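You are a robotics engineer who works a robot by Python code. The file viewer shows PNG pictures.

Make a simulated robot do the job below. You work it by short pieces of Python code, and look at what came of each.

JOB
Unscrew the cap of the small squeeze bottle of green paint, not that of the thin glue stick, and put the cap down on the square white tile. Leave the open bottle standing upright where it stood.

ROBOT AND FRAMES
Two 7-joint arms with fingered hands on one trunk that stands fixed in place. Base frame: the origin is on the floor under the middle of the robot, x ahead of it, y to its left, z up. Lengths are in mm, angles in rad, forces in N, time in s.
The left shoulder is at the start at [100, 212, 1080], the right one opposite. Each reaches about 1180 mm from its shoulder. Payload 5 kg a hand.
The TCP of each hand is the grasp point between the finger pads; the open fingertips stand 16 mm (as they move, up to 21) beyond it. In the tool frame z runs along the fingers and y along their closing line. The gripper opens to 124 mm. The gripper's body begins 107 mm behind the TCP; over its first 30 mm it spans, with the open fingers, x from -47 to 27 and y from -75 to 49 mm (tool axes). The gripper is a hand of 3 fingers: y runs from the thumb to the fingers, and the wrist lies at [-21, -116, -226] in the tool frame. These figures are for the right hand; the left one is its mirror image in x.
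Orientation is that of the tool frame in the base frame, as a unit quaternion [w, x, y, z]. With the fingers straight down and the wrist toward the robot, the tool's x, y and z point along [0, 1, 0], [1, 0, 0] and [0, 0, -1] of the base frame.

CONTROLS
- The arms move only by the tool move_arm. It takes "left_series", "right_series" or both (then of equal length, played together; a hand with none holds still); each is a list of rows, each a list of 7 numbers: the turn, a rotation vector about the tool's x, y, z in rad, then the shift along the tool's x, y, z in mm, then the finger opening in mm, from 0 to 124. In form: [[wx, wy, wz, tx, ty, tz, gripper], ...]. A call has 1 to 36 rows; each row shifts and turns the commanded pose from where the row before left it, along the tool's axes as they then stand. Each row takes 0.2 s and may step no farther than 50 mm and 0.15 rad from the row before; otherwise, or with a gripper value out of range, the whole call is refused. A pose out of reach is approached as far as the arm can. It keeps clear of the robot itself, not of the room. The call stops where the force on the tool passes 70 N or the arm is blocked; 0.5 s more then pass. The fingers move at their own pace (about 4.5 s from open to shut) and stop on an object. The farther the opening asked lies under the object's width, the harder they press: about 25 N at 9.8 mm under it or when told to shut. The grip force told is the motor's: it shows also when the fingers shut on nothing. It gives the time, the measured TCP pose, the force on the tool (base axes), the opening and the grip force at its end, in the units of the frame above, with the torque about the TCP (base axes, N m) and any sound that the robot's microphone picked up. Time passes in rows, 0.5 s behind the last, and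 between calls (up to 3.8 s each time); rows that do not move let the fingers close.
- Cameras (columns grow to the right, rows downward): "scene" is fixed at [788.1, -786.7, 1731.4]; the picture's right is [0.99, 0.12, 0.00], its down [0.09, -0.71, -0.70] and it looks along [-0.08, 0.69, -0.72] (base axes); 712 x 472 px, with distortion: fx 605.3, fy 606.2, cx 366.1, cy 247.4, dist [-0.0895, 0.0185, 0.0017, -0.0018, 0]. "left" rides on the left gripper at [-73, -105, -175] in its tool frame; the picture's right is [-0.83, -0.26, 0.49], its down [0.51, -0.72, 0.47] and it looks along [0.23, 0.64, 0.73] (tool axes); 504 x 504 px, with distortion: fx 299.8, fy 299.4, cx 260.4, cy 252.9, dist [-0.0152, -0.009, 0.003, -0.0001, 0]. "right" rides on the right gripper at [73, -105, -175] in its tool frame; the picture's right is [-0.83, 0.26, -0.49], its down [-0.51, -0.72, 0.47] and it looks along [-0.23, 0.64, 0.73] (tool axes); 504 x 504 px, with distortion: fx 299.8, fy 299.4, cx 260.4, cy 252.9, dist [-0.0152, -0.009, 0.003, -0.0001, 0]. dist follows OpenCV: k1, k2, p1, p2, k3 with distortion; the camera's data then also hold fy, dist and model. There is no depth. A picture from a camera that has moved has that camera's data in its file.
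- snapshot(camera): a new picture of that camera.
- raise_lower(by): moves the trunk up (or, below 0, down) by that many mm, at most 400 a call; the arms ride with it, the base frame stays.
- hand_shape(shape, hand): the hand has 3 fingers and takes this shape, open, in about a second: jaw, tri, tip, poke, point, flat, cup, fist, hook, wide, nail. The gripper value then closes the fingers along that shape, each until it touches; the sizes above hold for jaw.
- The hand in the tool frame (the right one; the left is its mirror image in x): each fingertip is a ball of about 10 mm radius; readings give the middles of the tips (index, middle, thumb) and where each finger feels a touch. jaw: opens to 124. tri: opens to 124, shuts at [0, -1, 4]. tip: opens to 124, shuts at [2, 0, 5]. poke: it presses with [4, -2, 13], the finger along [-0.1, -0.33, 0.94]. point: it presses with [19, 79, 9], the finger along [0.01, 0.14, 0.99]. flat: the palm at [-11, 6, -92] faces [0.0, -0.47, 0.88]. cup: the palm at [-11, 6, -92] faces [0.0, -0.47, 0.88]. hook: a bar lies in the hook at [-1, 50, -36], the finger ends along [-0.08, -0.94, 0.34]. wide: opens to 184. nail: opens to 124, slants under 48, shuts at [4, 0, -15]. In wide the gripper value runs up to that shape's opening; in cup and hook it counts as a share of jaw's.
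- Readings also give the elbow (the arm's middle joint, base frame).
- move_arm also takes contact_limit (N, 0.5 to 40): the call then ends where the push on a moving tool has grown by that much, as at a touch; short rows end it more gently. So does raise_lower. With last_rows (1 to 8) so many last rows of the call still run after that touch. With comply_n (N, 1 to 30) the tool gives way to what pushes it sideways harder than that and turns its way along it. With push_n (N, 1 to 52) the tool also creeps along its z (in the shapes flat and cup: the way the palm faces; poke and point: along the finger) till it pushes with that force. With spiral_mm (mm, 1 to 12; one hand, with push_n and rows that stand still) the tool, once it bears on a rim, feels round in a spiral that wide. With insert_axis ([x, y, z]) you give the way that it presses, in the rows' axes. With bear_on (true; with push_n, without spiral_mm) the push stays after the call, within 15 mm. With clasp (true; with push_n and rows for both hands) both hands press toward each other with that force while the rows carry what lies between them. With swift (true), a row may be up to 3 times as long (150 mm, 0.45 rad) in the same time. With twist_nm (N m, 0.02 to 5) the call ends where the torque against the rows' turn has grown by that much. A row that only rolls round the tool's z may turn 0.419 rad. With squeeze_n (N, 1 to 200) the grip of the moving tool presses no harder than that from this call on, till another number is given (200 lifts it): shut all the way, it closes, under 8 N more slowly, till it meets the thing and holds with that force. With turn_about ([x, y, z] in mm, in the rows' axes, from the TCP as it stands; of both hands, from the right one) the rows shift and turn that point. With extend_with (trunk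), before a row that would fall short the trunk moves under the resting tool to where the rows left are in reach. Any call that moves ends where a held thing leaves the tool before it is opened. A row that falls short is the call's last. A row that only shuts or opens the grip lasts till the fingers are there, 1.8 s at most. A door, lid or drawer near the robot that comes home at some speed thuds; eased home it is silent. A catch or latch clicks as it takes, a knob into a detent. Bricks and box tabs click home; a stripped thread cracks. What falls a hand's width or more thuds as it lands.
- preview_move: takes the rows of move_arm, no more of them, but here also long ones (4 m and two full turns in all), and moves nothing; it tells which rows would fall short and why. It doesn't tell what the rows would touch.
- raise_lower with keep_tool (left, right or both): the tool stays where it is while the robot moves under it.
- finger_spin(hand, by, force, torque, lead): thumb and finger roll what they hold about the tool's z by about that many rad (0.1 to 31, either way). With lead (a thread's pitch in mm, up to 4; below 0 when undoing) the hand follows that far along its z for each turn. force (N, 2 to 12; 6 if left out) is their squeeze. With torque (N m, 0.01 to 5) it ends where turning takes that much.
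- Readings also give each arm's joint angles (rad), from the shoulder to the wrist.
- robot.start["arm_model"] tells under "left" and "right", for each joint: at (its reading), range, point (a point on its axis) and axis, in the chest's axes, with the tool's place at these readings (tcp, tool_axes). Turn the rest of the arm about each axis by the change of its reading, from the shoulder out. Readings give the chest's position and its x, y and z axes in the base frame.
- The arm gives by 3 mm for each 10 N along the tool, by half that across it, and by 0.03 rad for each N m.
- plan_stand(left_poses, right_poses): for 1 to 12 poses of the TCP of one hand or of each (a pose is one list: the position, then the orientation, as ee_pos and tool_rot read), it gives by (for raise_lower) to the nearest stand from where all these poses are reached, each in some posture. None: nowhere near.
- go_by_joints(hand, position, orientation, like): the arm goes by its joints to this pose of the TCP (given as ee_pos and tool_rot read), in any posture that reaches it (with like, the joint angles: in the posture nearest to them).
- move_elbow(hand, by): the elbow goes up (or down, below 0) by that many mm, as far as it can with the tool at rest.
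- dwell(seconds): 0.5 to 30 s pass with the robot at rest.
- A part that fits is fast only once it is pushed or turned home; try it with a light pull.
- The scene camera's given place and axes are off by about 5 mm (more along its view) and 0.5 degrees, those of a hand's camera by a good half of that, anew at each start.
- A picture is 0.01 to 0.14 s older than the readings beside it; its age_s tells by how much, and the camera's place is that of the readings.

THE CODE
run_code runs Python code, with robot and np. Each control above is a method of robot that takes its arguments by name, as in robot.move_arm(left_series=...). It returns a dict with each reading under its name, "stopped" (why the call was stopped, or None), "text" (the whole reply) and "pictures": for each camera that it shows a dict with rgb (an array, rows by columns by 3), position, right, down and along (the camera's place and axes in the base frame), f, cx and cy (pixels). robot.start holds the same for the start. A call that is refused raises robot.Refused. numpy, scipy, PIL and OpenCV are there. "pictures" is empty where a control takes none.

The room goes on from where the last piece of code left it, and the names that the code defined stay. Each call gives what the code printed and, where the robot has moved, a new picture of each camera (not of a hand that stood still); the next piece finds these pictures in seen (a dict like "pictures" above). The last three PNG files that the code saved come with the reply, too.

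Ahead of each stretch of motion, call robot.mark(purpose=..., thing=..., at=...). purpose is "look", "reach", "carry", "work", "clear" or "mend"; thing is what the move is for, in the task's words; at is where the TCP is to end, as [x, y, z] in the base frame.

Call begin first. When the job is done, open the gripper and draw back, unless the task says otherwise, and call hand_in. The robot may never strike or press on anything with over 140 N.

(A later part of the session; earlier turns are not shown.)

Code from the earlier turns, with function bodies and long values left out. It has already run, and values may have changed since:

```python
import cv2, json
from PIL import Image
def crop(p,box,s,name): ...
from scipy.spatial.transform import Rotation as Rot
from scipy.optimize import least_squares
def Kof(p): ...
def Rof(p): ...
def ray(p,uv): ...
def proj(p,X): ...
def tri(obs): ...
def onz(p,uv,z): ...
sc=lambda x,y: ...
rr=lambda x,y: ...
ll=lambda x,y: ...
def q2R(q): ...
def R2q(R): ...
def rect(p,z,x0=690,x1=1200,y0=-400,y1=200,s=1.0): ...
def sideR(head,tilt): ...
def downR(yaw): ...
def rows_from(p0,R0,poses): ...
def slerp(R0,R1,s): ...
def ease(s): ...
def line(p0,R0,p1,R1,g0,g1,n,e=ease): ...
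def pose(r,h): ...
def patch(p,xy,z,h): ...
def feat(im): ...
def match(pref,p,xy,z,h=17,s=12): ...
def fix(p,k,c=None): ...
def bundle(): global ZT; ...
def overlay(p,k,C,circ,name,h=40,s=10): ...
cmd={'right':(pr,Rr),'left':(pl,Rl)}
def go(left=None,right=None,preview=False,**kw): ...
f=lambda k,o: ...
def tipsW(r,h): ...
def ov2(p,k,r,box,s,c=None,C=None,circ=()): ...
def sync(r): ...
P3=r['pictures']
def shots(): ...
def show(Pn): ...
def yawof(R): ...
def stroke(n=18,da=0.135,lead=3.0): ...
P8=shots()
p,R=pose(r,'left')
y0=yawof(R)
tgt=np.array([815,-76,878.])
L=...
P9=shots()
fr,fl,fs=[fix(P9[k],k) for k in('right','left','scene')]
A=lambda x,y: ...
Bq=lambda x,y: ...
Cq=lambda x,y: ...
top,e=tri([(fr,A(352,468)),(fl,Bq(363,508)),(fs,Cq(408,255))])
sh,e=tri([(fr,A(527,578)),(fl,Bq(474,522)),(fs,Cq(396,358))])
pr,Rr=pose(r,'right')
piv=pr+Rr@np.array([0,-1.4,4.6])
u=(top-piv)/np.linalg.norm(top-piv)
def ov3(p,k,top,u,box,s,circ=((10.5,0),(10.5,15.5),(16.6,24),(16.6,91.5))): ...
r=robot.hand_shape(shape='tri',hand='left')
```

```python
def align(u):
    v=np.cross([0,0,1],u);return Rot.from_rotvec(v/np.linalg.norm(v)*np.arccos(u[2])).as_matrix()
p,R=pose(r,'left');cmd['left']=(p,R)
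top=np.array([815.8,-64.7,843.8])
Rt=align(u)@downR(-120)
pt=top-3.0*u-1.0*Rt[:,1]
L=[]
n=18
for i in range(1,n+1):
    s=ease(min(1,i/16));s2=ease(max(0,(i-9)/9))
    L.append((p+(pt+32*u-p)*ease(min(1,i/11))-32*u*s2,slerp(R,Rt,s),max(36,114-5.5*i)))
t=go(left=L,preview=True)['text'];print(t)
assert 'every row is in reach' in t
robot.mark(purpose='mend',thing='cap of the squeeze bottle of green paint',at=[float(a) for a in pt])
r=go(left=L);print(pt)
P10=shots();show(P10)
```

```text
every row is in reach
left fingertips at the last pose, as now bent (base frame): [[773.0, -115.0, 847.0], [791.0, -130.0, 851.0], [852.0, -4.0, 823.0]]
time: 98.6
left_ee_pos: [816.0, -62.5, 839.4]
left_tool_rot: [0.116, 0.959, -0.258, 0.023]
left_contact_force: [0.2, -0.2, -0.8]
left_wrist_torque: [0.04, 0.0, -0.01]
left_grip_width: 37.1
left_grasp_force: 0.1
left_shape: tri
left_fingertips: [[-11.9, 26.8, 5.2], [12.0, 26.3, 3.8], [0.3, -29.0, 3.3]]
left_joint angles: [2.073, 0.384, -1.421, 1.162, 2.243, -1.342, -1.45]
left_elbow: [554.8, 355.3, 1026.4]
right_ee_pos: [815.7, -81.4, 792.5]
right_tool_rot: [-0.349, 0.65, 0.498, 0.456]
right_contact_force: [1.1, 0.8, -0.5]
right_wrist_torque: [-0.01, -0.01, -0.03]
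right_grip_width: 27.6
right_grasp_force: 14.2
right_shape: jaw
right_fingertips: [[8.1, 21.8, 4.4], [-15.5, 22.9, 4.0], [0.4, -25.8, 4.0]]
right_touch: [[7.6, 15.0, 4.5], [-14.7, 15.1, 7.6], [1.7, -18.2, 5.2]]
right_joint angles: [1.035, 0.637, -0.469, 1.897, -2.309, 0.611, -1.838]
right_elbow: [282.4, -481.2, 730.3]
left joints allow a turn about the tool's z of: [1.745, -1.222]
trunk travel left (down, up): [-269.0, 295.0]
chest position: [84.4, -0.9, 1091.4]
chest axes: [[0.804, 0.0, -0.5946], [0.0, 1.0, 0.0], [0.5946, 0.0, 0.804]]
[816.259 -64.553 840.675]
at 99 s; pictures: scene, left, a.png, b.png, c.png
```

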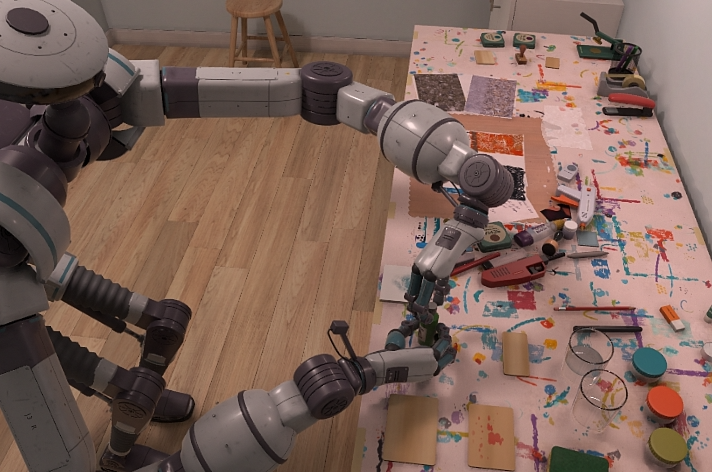

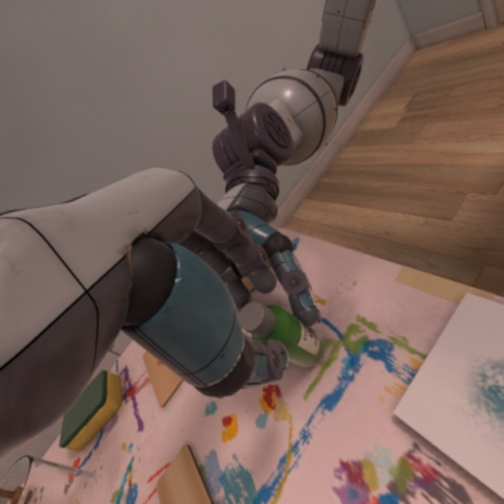

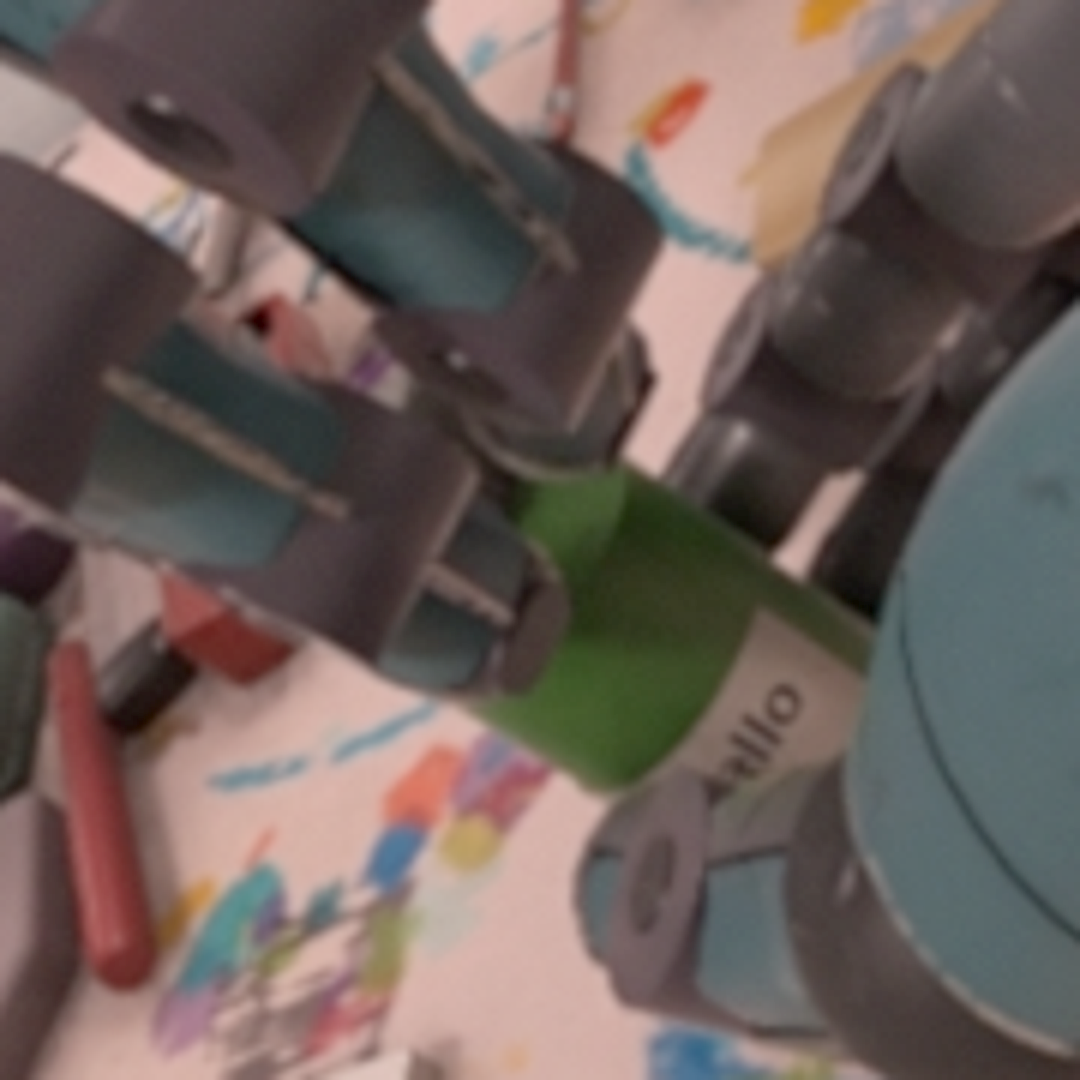

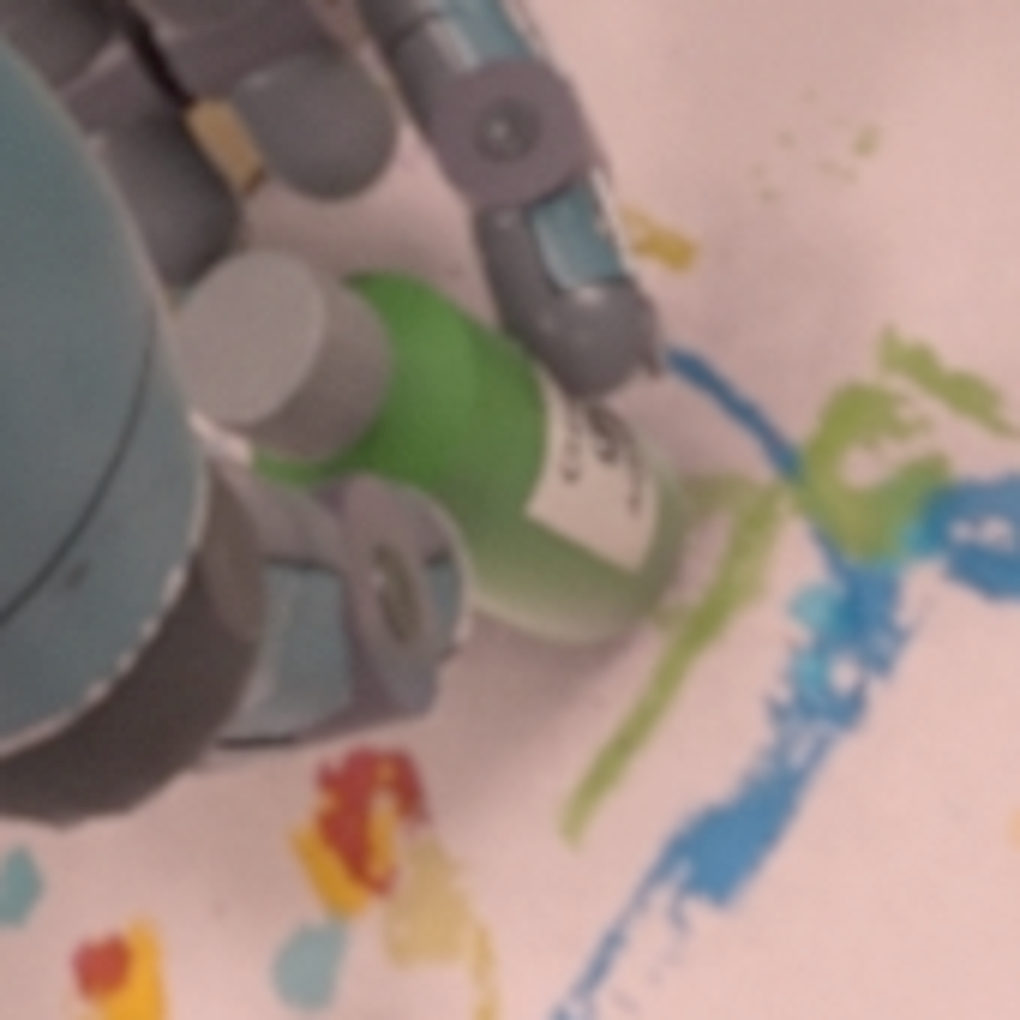

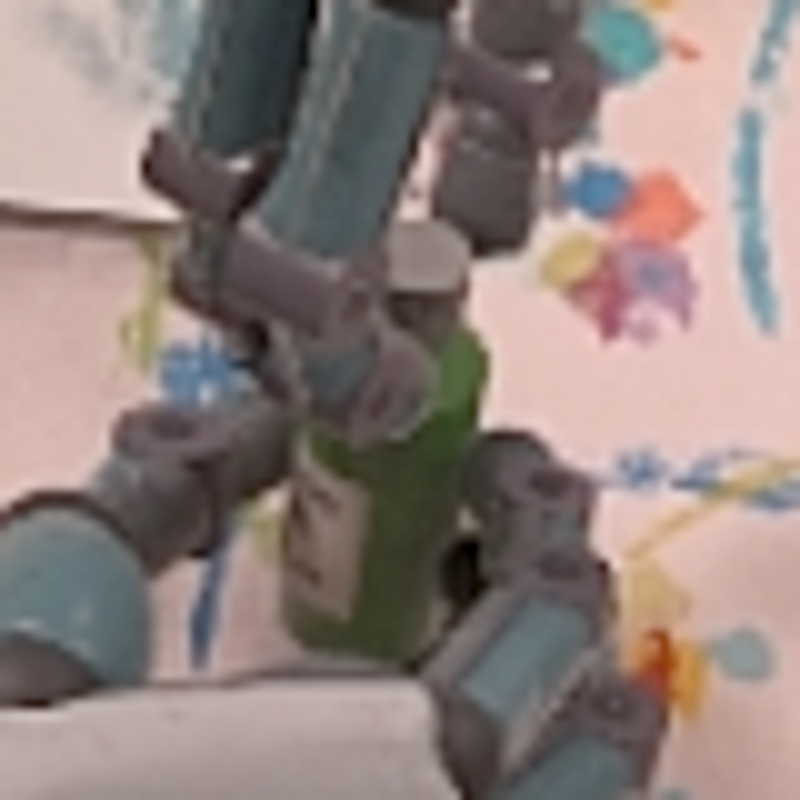

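```python
p,R=pose(r,'left')
def intool(pic,uv,z,p,R):
    o,d=ray(fix(pic,'left'),uv);o=R.T@(o-p);d=R.T@d;return o+d*(z-o[2])/d[2]
print(R.T@(top-p),[intool(P10['left'],Bq(247,340),z,p,R) for z in(-2,-4)])
d=intool(P10['left'],Bq(247,340),-3.3,p,R)-np.array([0,1,-3.3]);print(d)
assert np.abs(d).max()<4
r=robot.move_arm(left_series=[[0,0,0,float(d[0]),float(d[1]),0,30],[0,0,0,0,0,0,0],[0,0,0,0,0,0,0]],squeeze_n=16);print(r['text'])
P11=shots();show(P11)
```

```text
[ 1.361  2.875 -3.758] [array([ 3.695,  0.989, -2.   ]), array([ 2.805, -0.236, -4.   ])]
[ 3.117 -0.807 -0.   ]
time: 101.1
left_ee_pos: [818.1, -64.3, 839.1]
left_tool_rot: [0.116, 0.959, -0.258, 0.023]
left_contact_force: [1.0, -0.5, -0.3]
left_mean force: [0.03, 0.1, 0.67]
left_wrist_torque: [-0.03, -0.03, 0.0]
left_grip_width: 9.8
left_grasp_force: 13.1
left_shape: tri
left_fingertips: [[-11.7, 15.6, 5.0], [12.0, 12.5, 4.0], [-0.1, -17.5, 2.8]]
left_touch: [[-8.8, 9.0, 6.3], [6.5, 8.5, 6.0], [-1.5, -10.4, 3.6]]
left_joint angles: [2.084, 0.377, -1.44, 1.15, 2.26, -1.337, -1.461]
left_elbow: [553.3, 354.8, 1028.5]
right_ee_pos: [815.5, -81.5, 792.7]
right_tool_rot: [-0.348, 0.65, 0.499, 0.456]
right_contact_force: [0.3, 0.3, -0.3]
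right_mean force: [0.01, 0.09, -0.63]
right_wrist_torque: [0.02, -0.01, -0.03]
right_grip_width: 27.1
right_grasp_force: 13.8
right_shape: jaw
right_fingertips: [[8.1, 21.8, 4.4], [-15.5, 22.9, 4.0], [0.4, -25.8, 4.0]]
right_touch: [[7.9, 14.8, 3.8], [-15.2, 15.2, 6.6], [0.5, -18.1, 5.2]]
right_joint angles: [1.033, 0.637, -0.469, 1.895, -2.309, 0.609, -1.838]
right_elbow: [281.3, -483.9, 730.2]
left joints allow a turn about the tool's z of: [1.745, -1.222]
trunk travel left (down, up): [-269.0, 295.0]
chest position: [84.2, -0.9, 1091.7]
chest axes: [[0.8043, 0.0, -0.5943], [0.0, 1.0, 0.0], [0.5943, 0.0, 0.8043]]
at 101 s; pictures: scene, left, a.png, b.png, c.png
```

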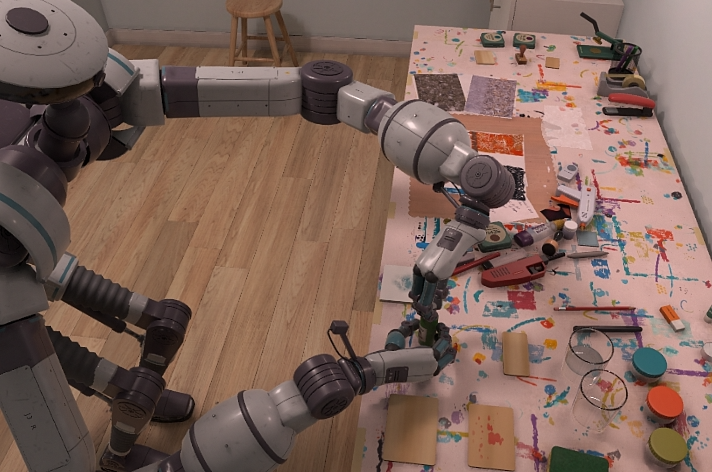

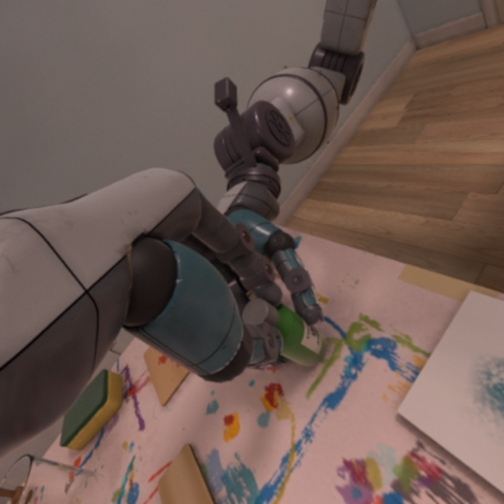

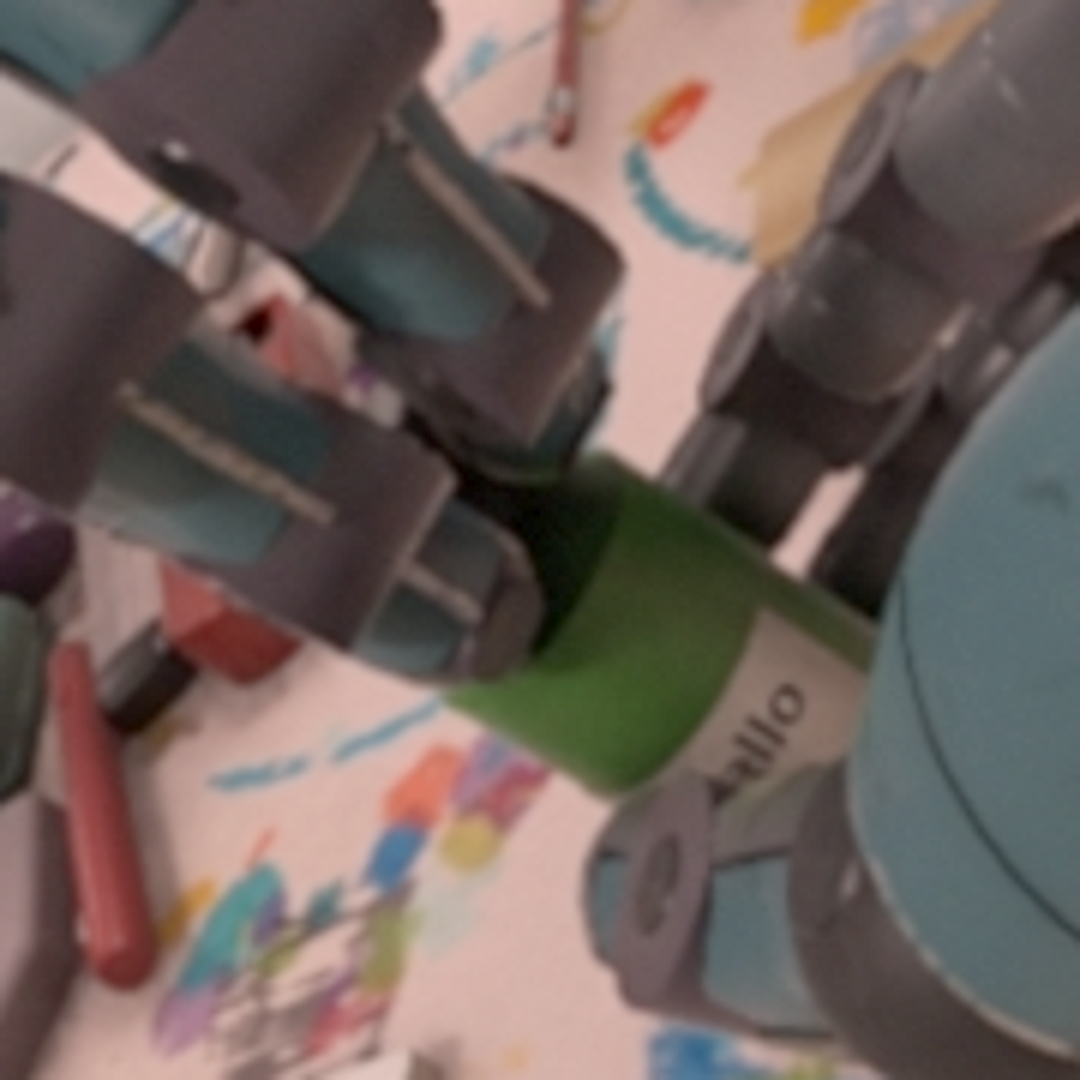

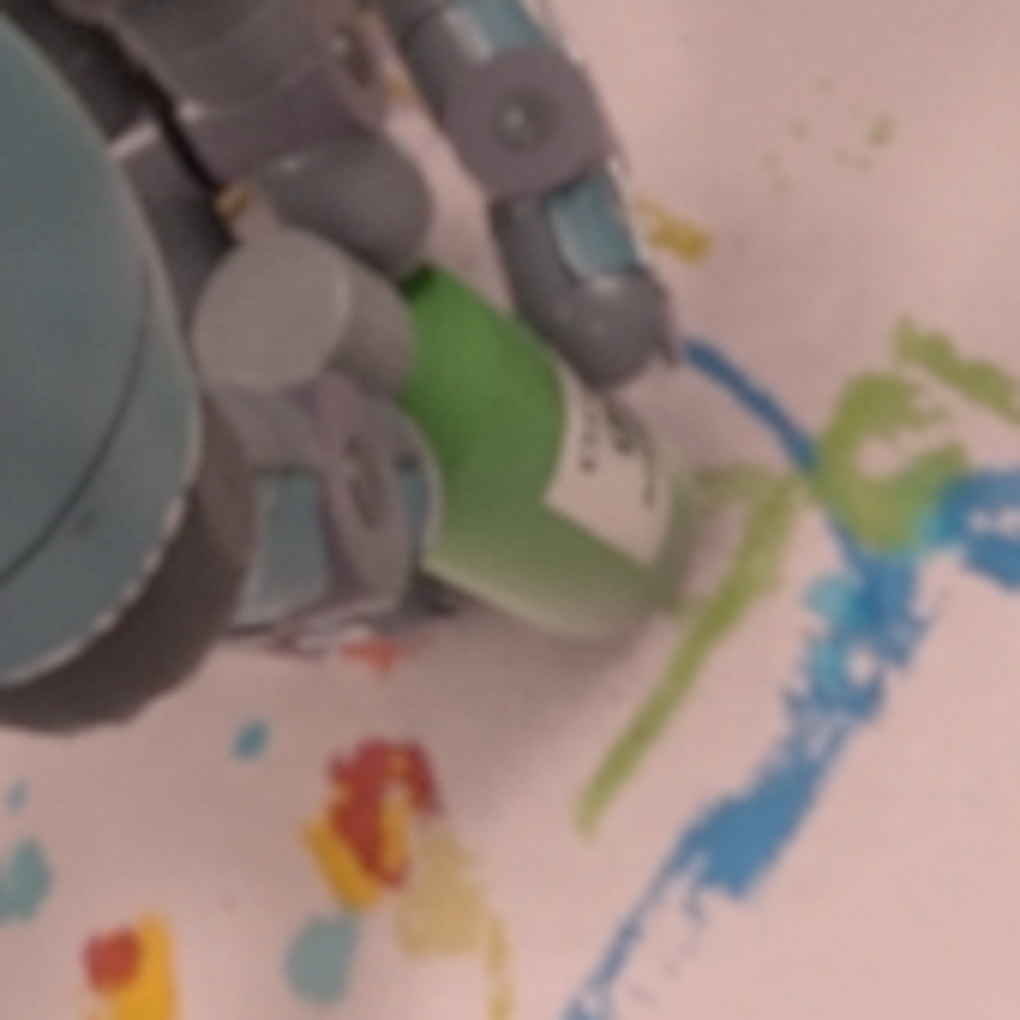

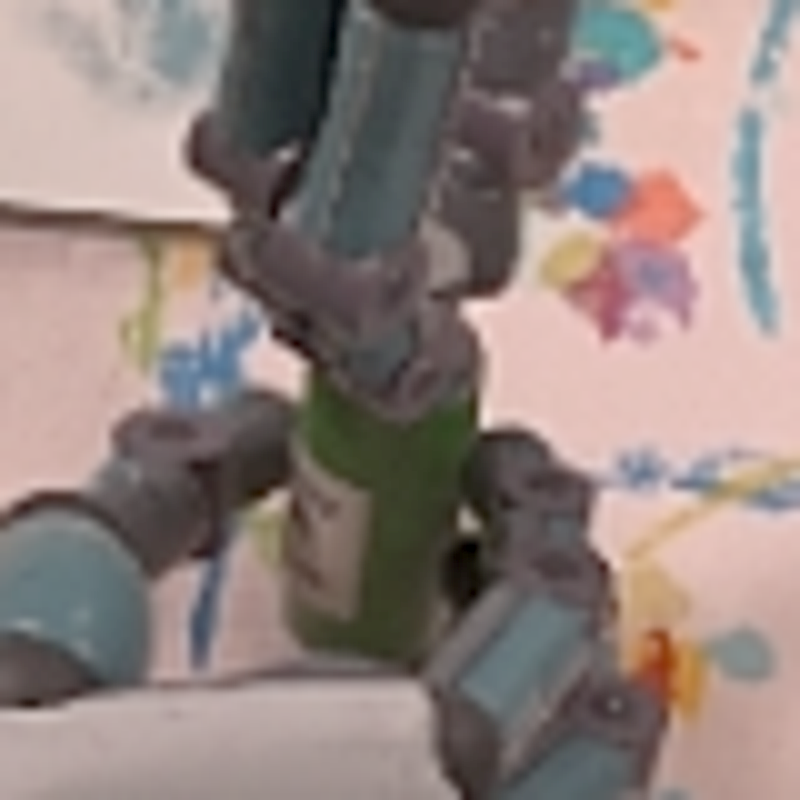

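```python
p,R=pose(r,'left');cmd['left']=(p,R);cmd['right']=pose(r,'right')
piv=p+R@np.array([0,0,49.]);R1=downR(-120)
L=[];Rs=[];n=7
for i in range(1,n+1):
    s=ease(i/n);Ri=slerp(R,R1,s);dz=np.array([0,0,-2.0*s])
    L.append((piv-Ri@np.array([0,0,49.])+dz,Ri,0));Rs.append((cmd['right'][0]+dz,cmd['right'][1],0))
r=go(L,Rs)
P12=shots();show(P12)
```

```text
time: 102.9
left_ee_pos: [817.6, -76.2, 839.3]
left_tool_rot: [0.003, 0.965, -0.26, -0.003]
left_contact_force: [-0.4, 1.3, -0.7]
left_wrist_torque: [-0.03, 0.0, -0.01]
left_grip_width: 11.2
left_grasp_force: 15.7
left_shape: tri
left_fingertips: [[-11.7, 15.6, 5.0], [12.0, 12.5, 4.0], [-0.4, -16.9, 2.2]]
left_touch: [[-9.1, 8.8, 4.8], [7.0, 8.2, 6.7], [-1.2, -9.1, 3.6]]
left_joint angles: [2.166, 0.286, -1.529, 1.108, 2.15, -1.405, -1.325]
left_elbow: [569.8, 310.6, 1060.0]
right_ee_pos: [815.2, -81.3, 791.9]
right_tool_rot: [-0.35, 0.649, 0.498, 0.456]
right_contact_force: [0.6, -1.1, -0.3]
right_wrist_torque: [0.06, 0.01, -0.03]
right_grip_width: 27.0
right_grasp_force: 13.9
right_shape: jaw
right_fingertips: [[7.7, 24.2, 5.4], [-15.5, 22.9, 4.0], [1.1, -24.8, 3.9]]
right_touch: [[8.0, 16.1, 3.9], [-14.0, 15.6, 7.4], [1.0, -17.0, 5.9]]
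right_joint angles: [1.031, 0.639, -0.469, 1.895, -2.307, 0.606, -1.838]
right_elbow: [278.8, -485.4, 730.2]
left joints allow a turn about the tool's z of: [1.571, -4.189]
right joints allow a turn about the tool's z of: [5.585, -0.349]
trunk travel left (down, up): [-269.0, 295.0]
chest position: [84.2, -0.8, 1091.7]
chest axes: [[0.8042, 0.0, -0.5943], [0.0, 1.0, -0.0001], [0.5943, 0.0001, 0.8042]]
at 103 s; pictures: scene, left, a.png, b.png, c.png
```

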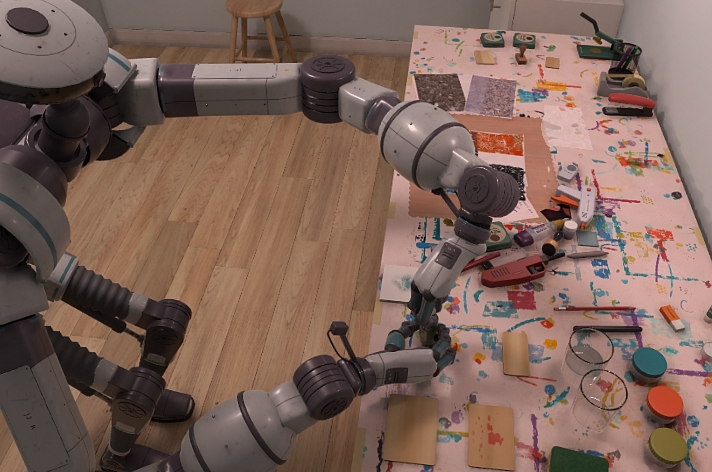

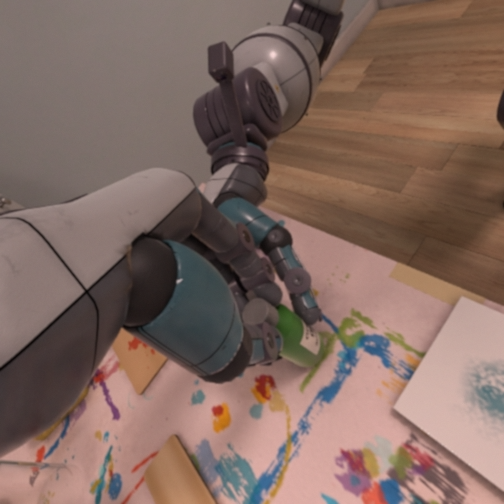

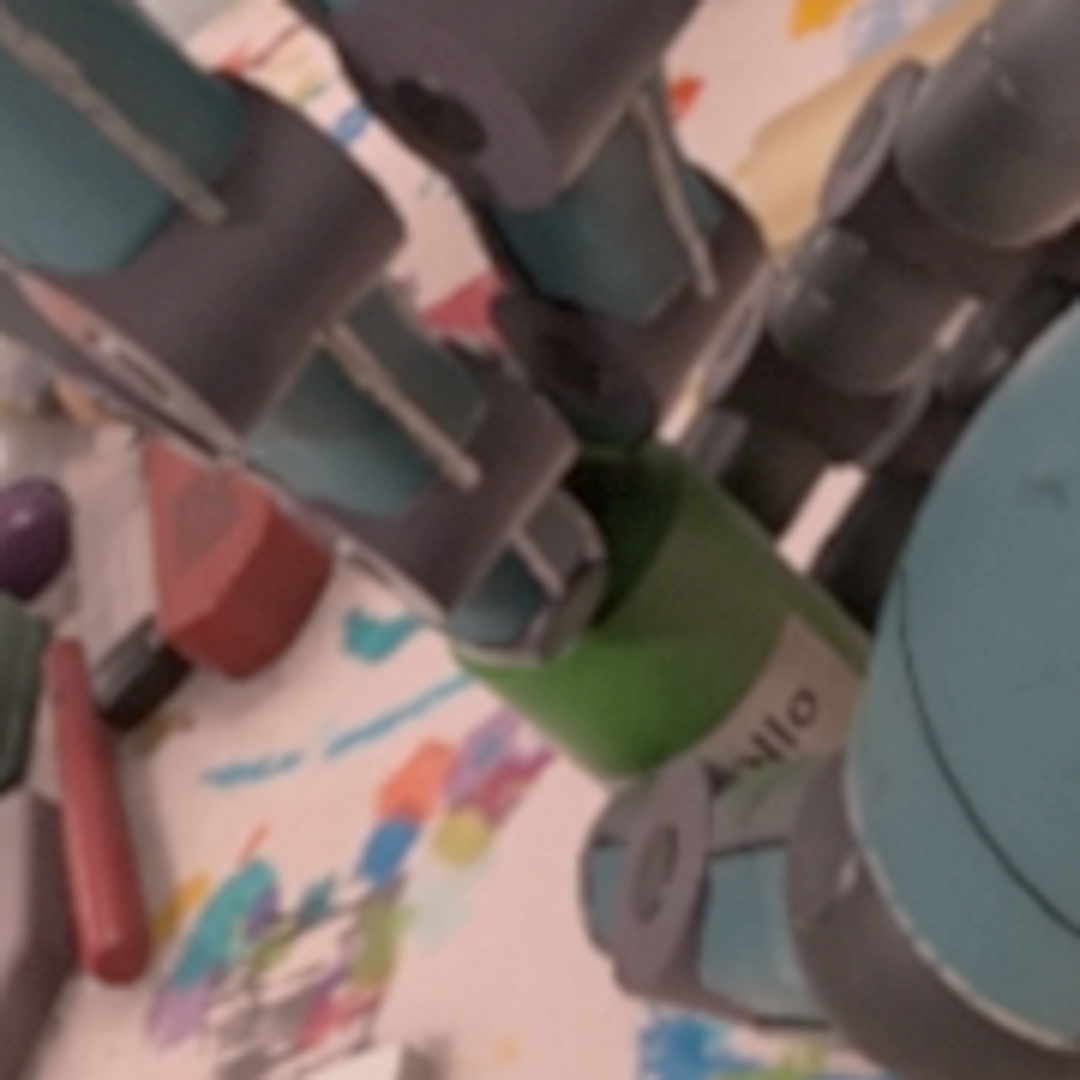

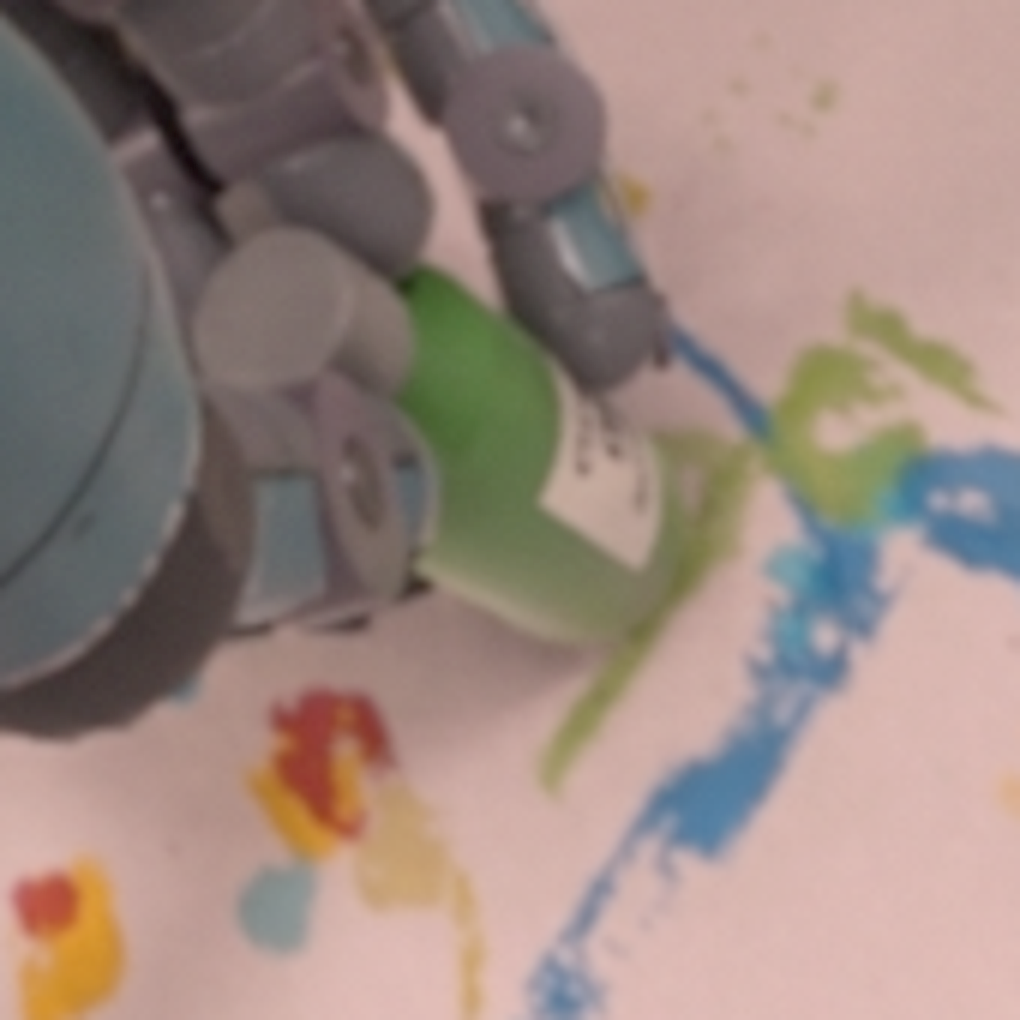

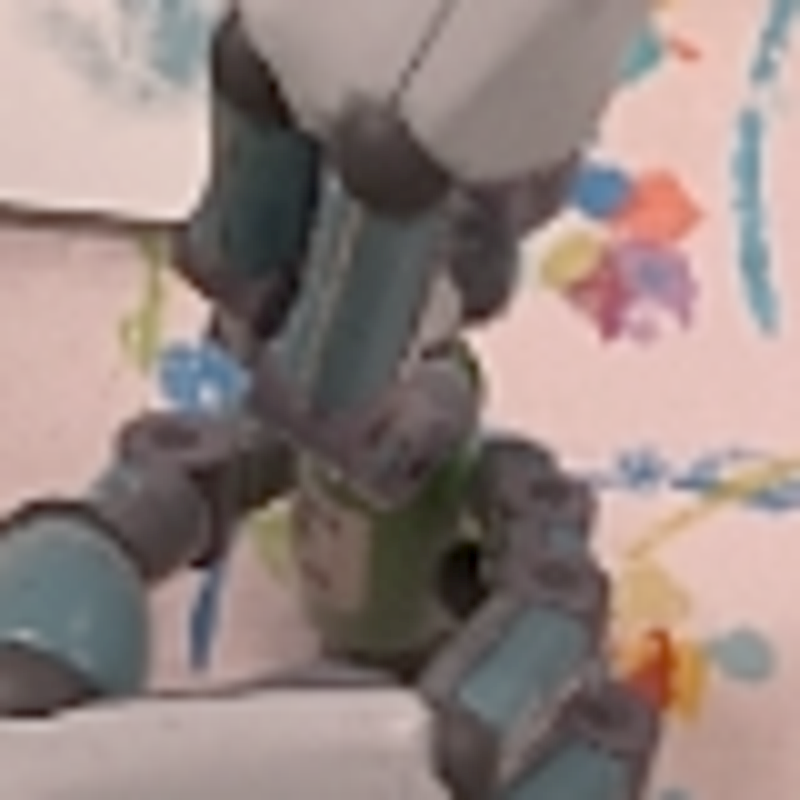

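```python
def brief(r):
    print('t',r['time'],'stopped',r['stopped'],'yaw %.1f'%yawof(pose(r,'left')[1]))
    for h in('left','right'):
        print(' ',h,*[(k,r.get(h+'_'+k)) for k in('ee_pos','contact_force','mean force','wrist_torque','grip_width','grasp_force','touch','elbow')])
    for l in r['text'].split('\n'):
        if 'sound' in l or 'heard' in l or 'twist' in l: print(l)
robot.mark(purpose='work',thing='cap of the squeeze bottle of green paint',at=[817.6,-76.2,840.5])
Z=[0,0,0,0,0,0,0]
r=robot.move_arm(left_series=[Z]*2,right_series=[Z]*2,squeeze_n=24);brief(r)
TA=[-1.2,1.0,0]
r=robot.move_arm(left_series=stroke(6,0.08),twist_nm=0.08,turn_about=TA);brief(r)
P13=shots();show(P13)
```

```text
t 103.6 stopped None yaw -120.2
  left ('ee_pos', [817.4, -76.7, 839.6]) ('contact_force', [-1.5, 1.4, 0.4]) ('mean force', [-0.73, 0.56, 0.56]) ('wrist_torque', [0.02, 0.02, 0.01]) ('grip_width', 10.6) ('grasp_force', 23.9) ('touch', [[-9.1, 8.7, 5.1], [7.0, 7.1, 6.5], [-0.8, -8.9, 3.9]]) ('elbow', [569.8, 310.6, 1060.0])
  right ('ee_pos', [815.3, -81.4, 791.6]) ('contact_force', [0.3, 0.3, -2.2]) ('mean force', [0.83, -0.65, -1.16]) ('wrist_torque', [0.08, 0.07, -0.03]) ('grip_width', 25.4) ('grasp_force', 23.9) ('touch', [[8.9, 16.7, 4.1], [-14.6, 15.0, 8.5], [2.1, -16.7, 4.5]]) ('elbow', [278.8, -485.4, 730.2])
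t 105.0 stopped stopped in row 5 (left hand): the torque grew by the amount asked; the commanded pose is now the measured one yaw -105.4
  left ('ee_pos', [818.3, -75.5, 839.1]) ('contact_force', [-0.6, 0.1, 0.4]) ('mean force', None) ('wrist_torque', [-0.06, 0.0, -0.06]) ('grip_width', 10.2) ('grasp_force', 24.4) ('touch', [[-9.0, 9.5, 4.8], [5.8, 8.8, 10.1], [0.1, -8.7, 3.0]]) ('elbow', [557.5, 347.9, 1071.3])
  right ('ee_pos', [816.1, -79.3, 792.1]) ('contact_force', [1.0, 0.8, -2.0]) ('mean force', None) ('wrist_torque', [0.07, 0.03, 0.09]) ('grip_width', 24.6) ('grasp_force', 24.0) ('touch', [[9.2, 16.8, 3.5], [-15.6, 14.4, 7.7], [2.0, -16.4, 5.1]]) ('elbow', [283.3, -484.7, 732.1])
at 105 s; pictures: scene, left, a.png, b.png, c.png
```

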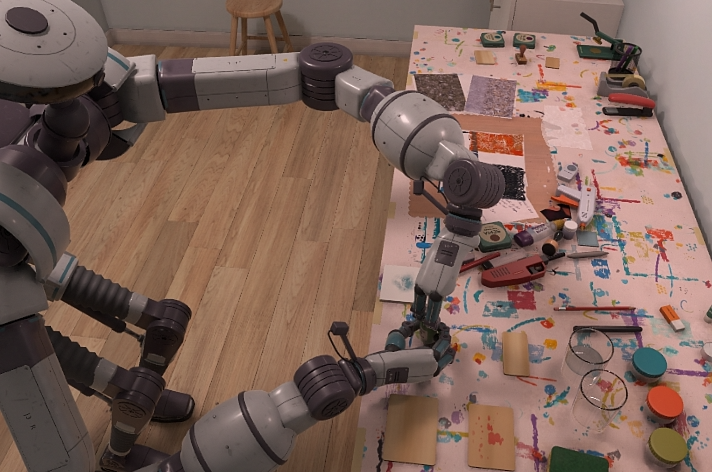

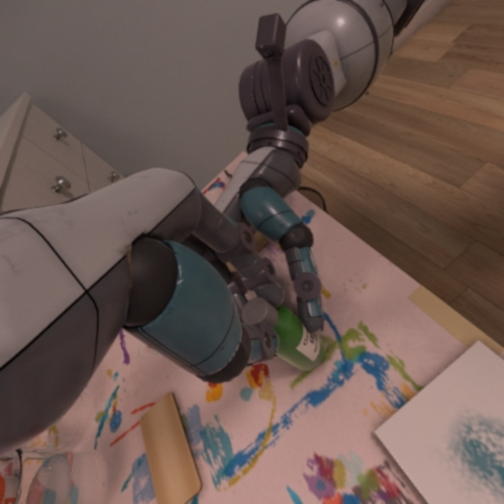

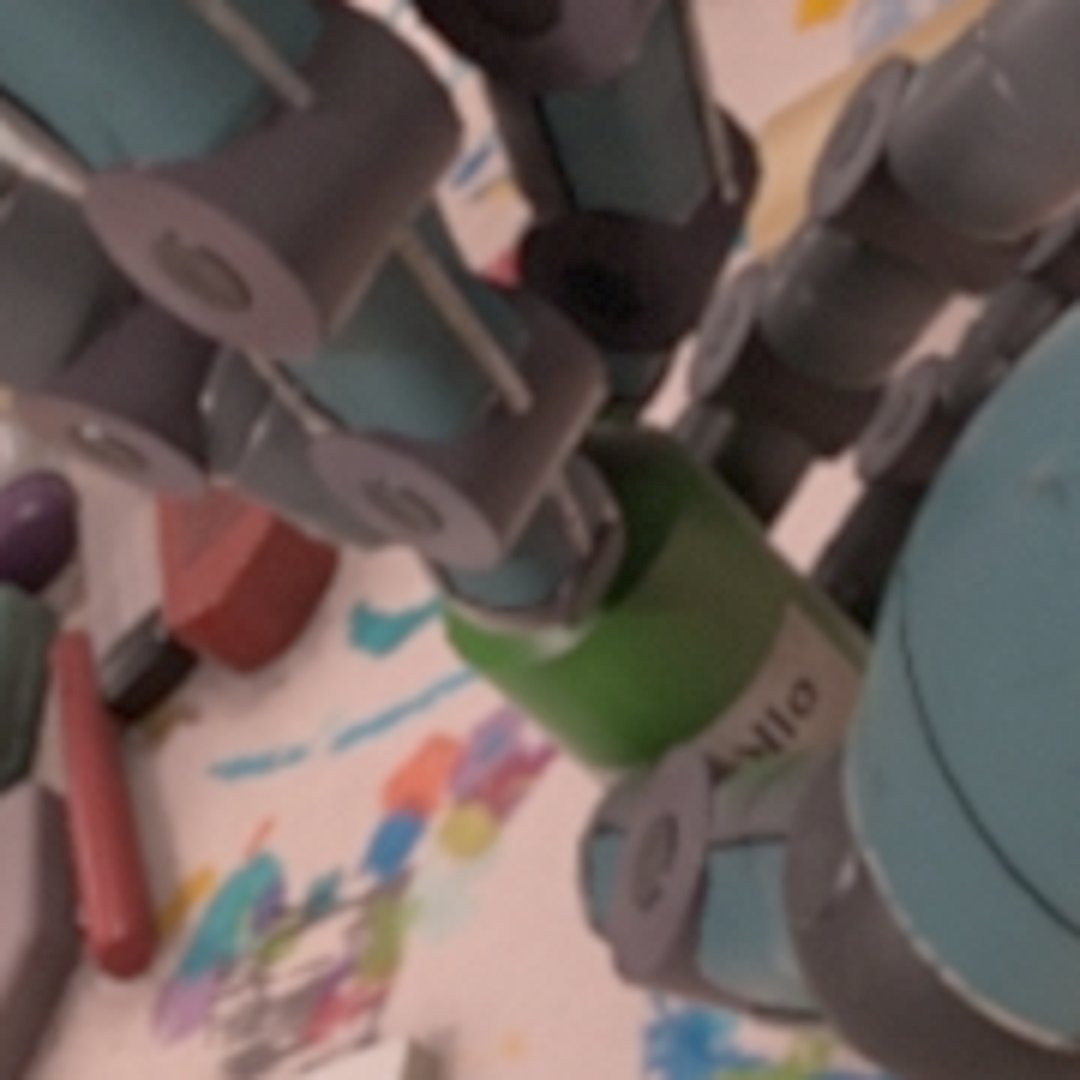

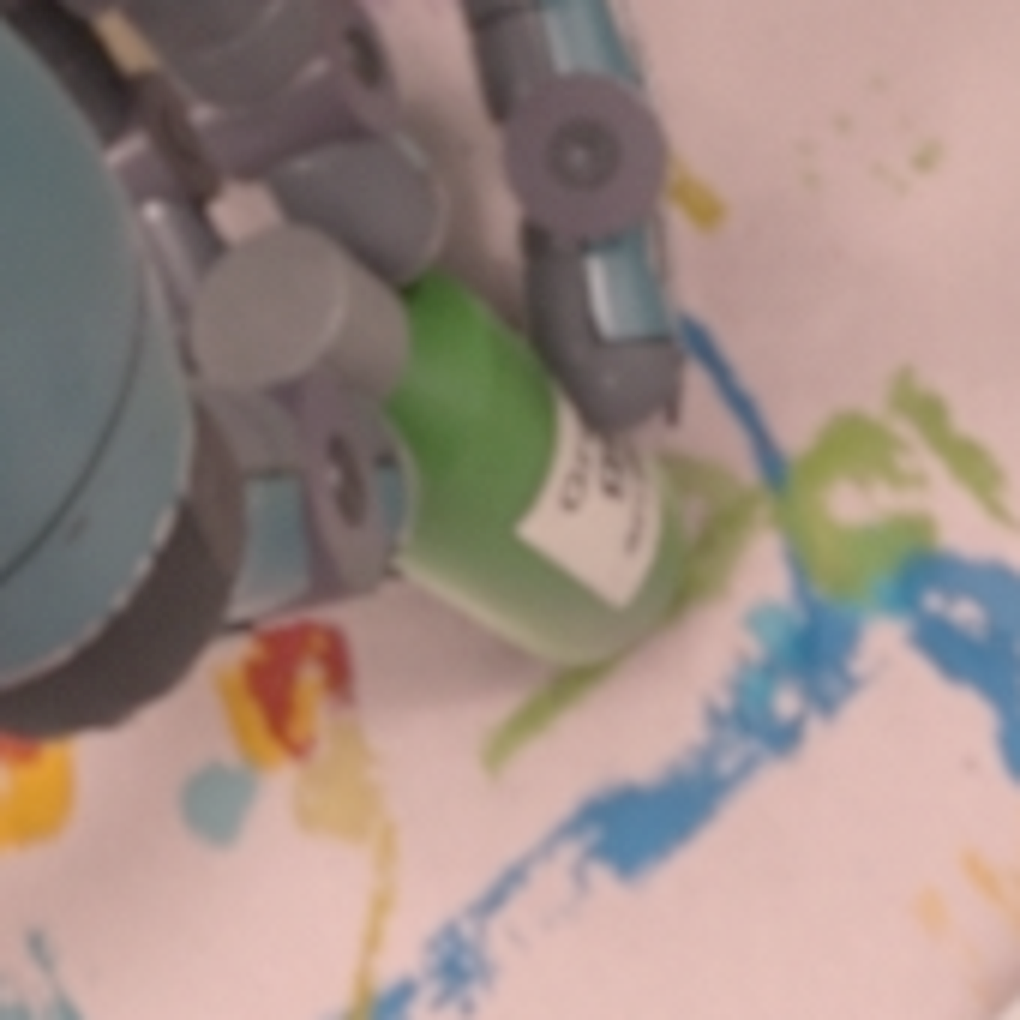

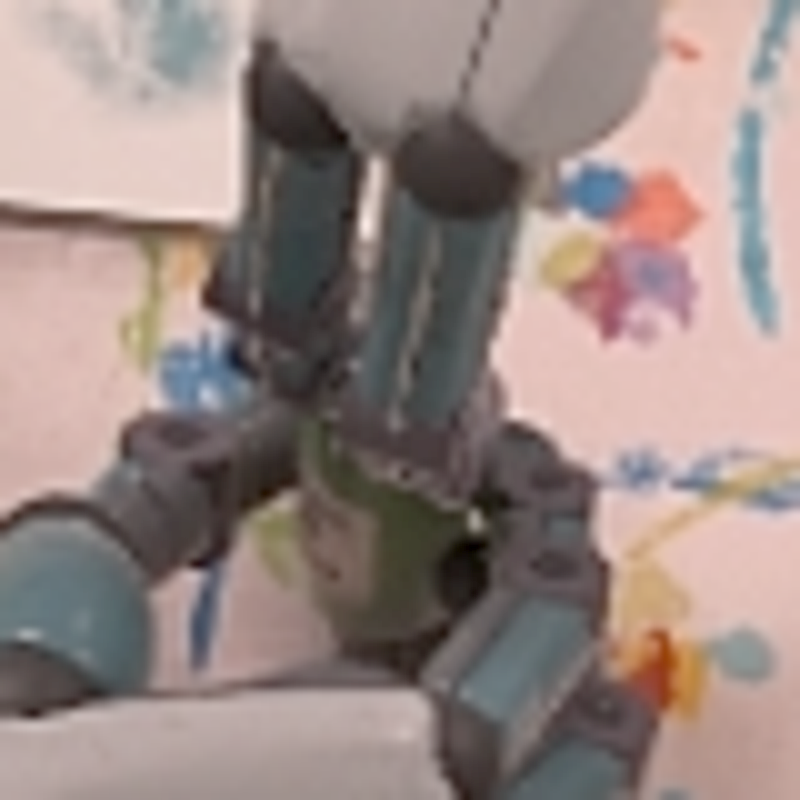

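```python
def axis_from_edges(obs,rad=16.6):
    # obs: list of (pic, uv) silhouette points; fit axis through (x,y,790) with slope
    def res(x):
        a=np.array([x[0],x[1],790.]);d=np.array([x[2],x[3],1.]);d/=np.linalg.norm(d);out=[]
        for p,uv in obs:
            o,v=ray(p,uv);n=np.cross(d,v);n/=np.linalg.norm(n);out.append(abs((a-o)@n)-rad)
        return out
    s=least_squares(res,[816,-77,0,0]);return s.x,s.fun
for nm,Pn,rr_ in(('a',P3,None),('b',P13,r)):
    ims=[]
    for k,box,s in(('right',(190,250,310,370),6),('left',(235,280,355,400),6),('scene',(400,300,460,360),12)):
        ims.append(ov3(Pn[k],k,np.array([816.2,-80.5 if nm=='a' else -75.5,843.3]),np.array([0,0,1.]),box,s,circ=((10.5,0),(16.6,24),(16.6,50),(16.6,70),(16.6,91.5))))
    Image.fromarray(np.concatenate(ims,1)).save(nm+'.png')
print(tipsW(r,'right'),r['right_fingertips'],r['left_fingertips'])
```

```text
[[840.476 -77.509 800.45 ]
 [837.085 -86.182 775.512]
 [793.666 -70.62  792.058]] [[10.6, 23.1, 4.6], [-16.0, 22.1, 4.3], [0.8, -23.9, 2.6]] [[-13.6, 13.1, 4.8], [13.0, 12.8, 3.9], [1.8, -15.9, 2.3]]
at 105 s; pictures: none, as the robot has not moved
```

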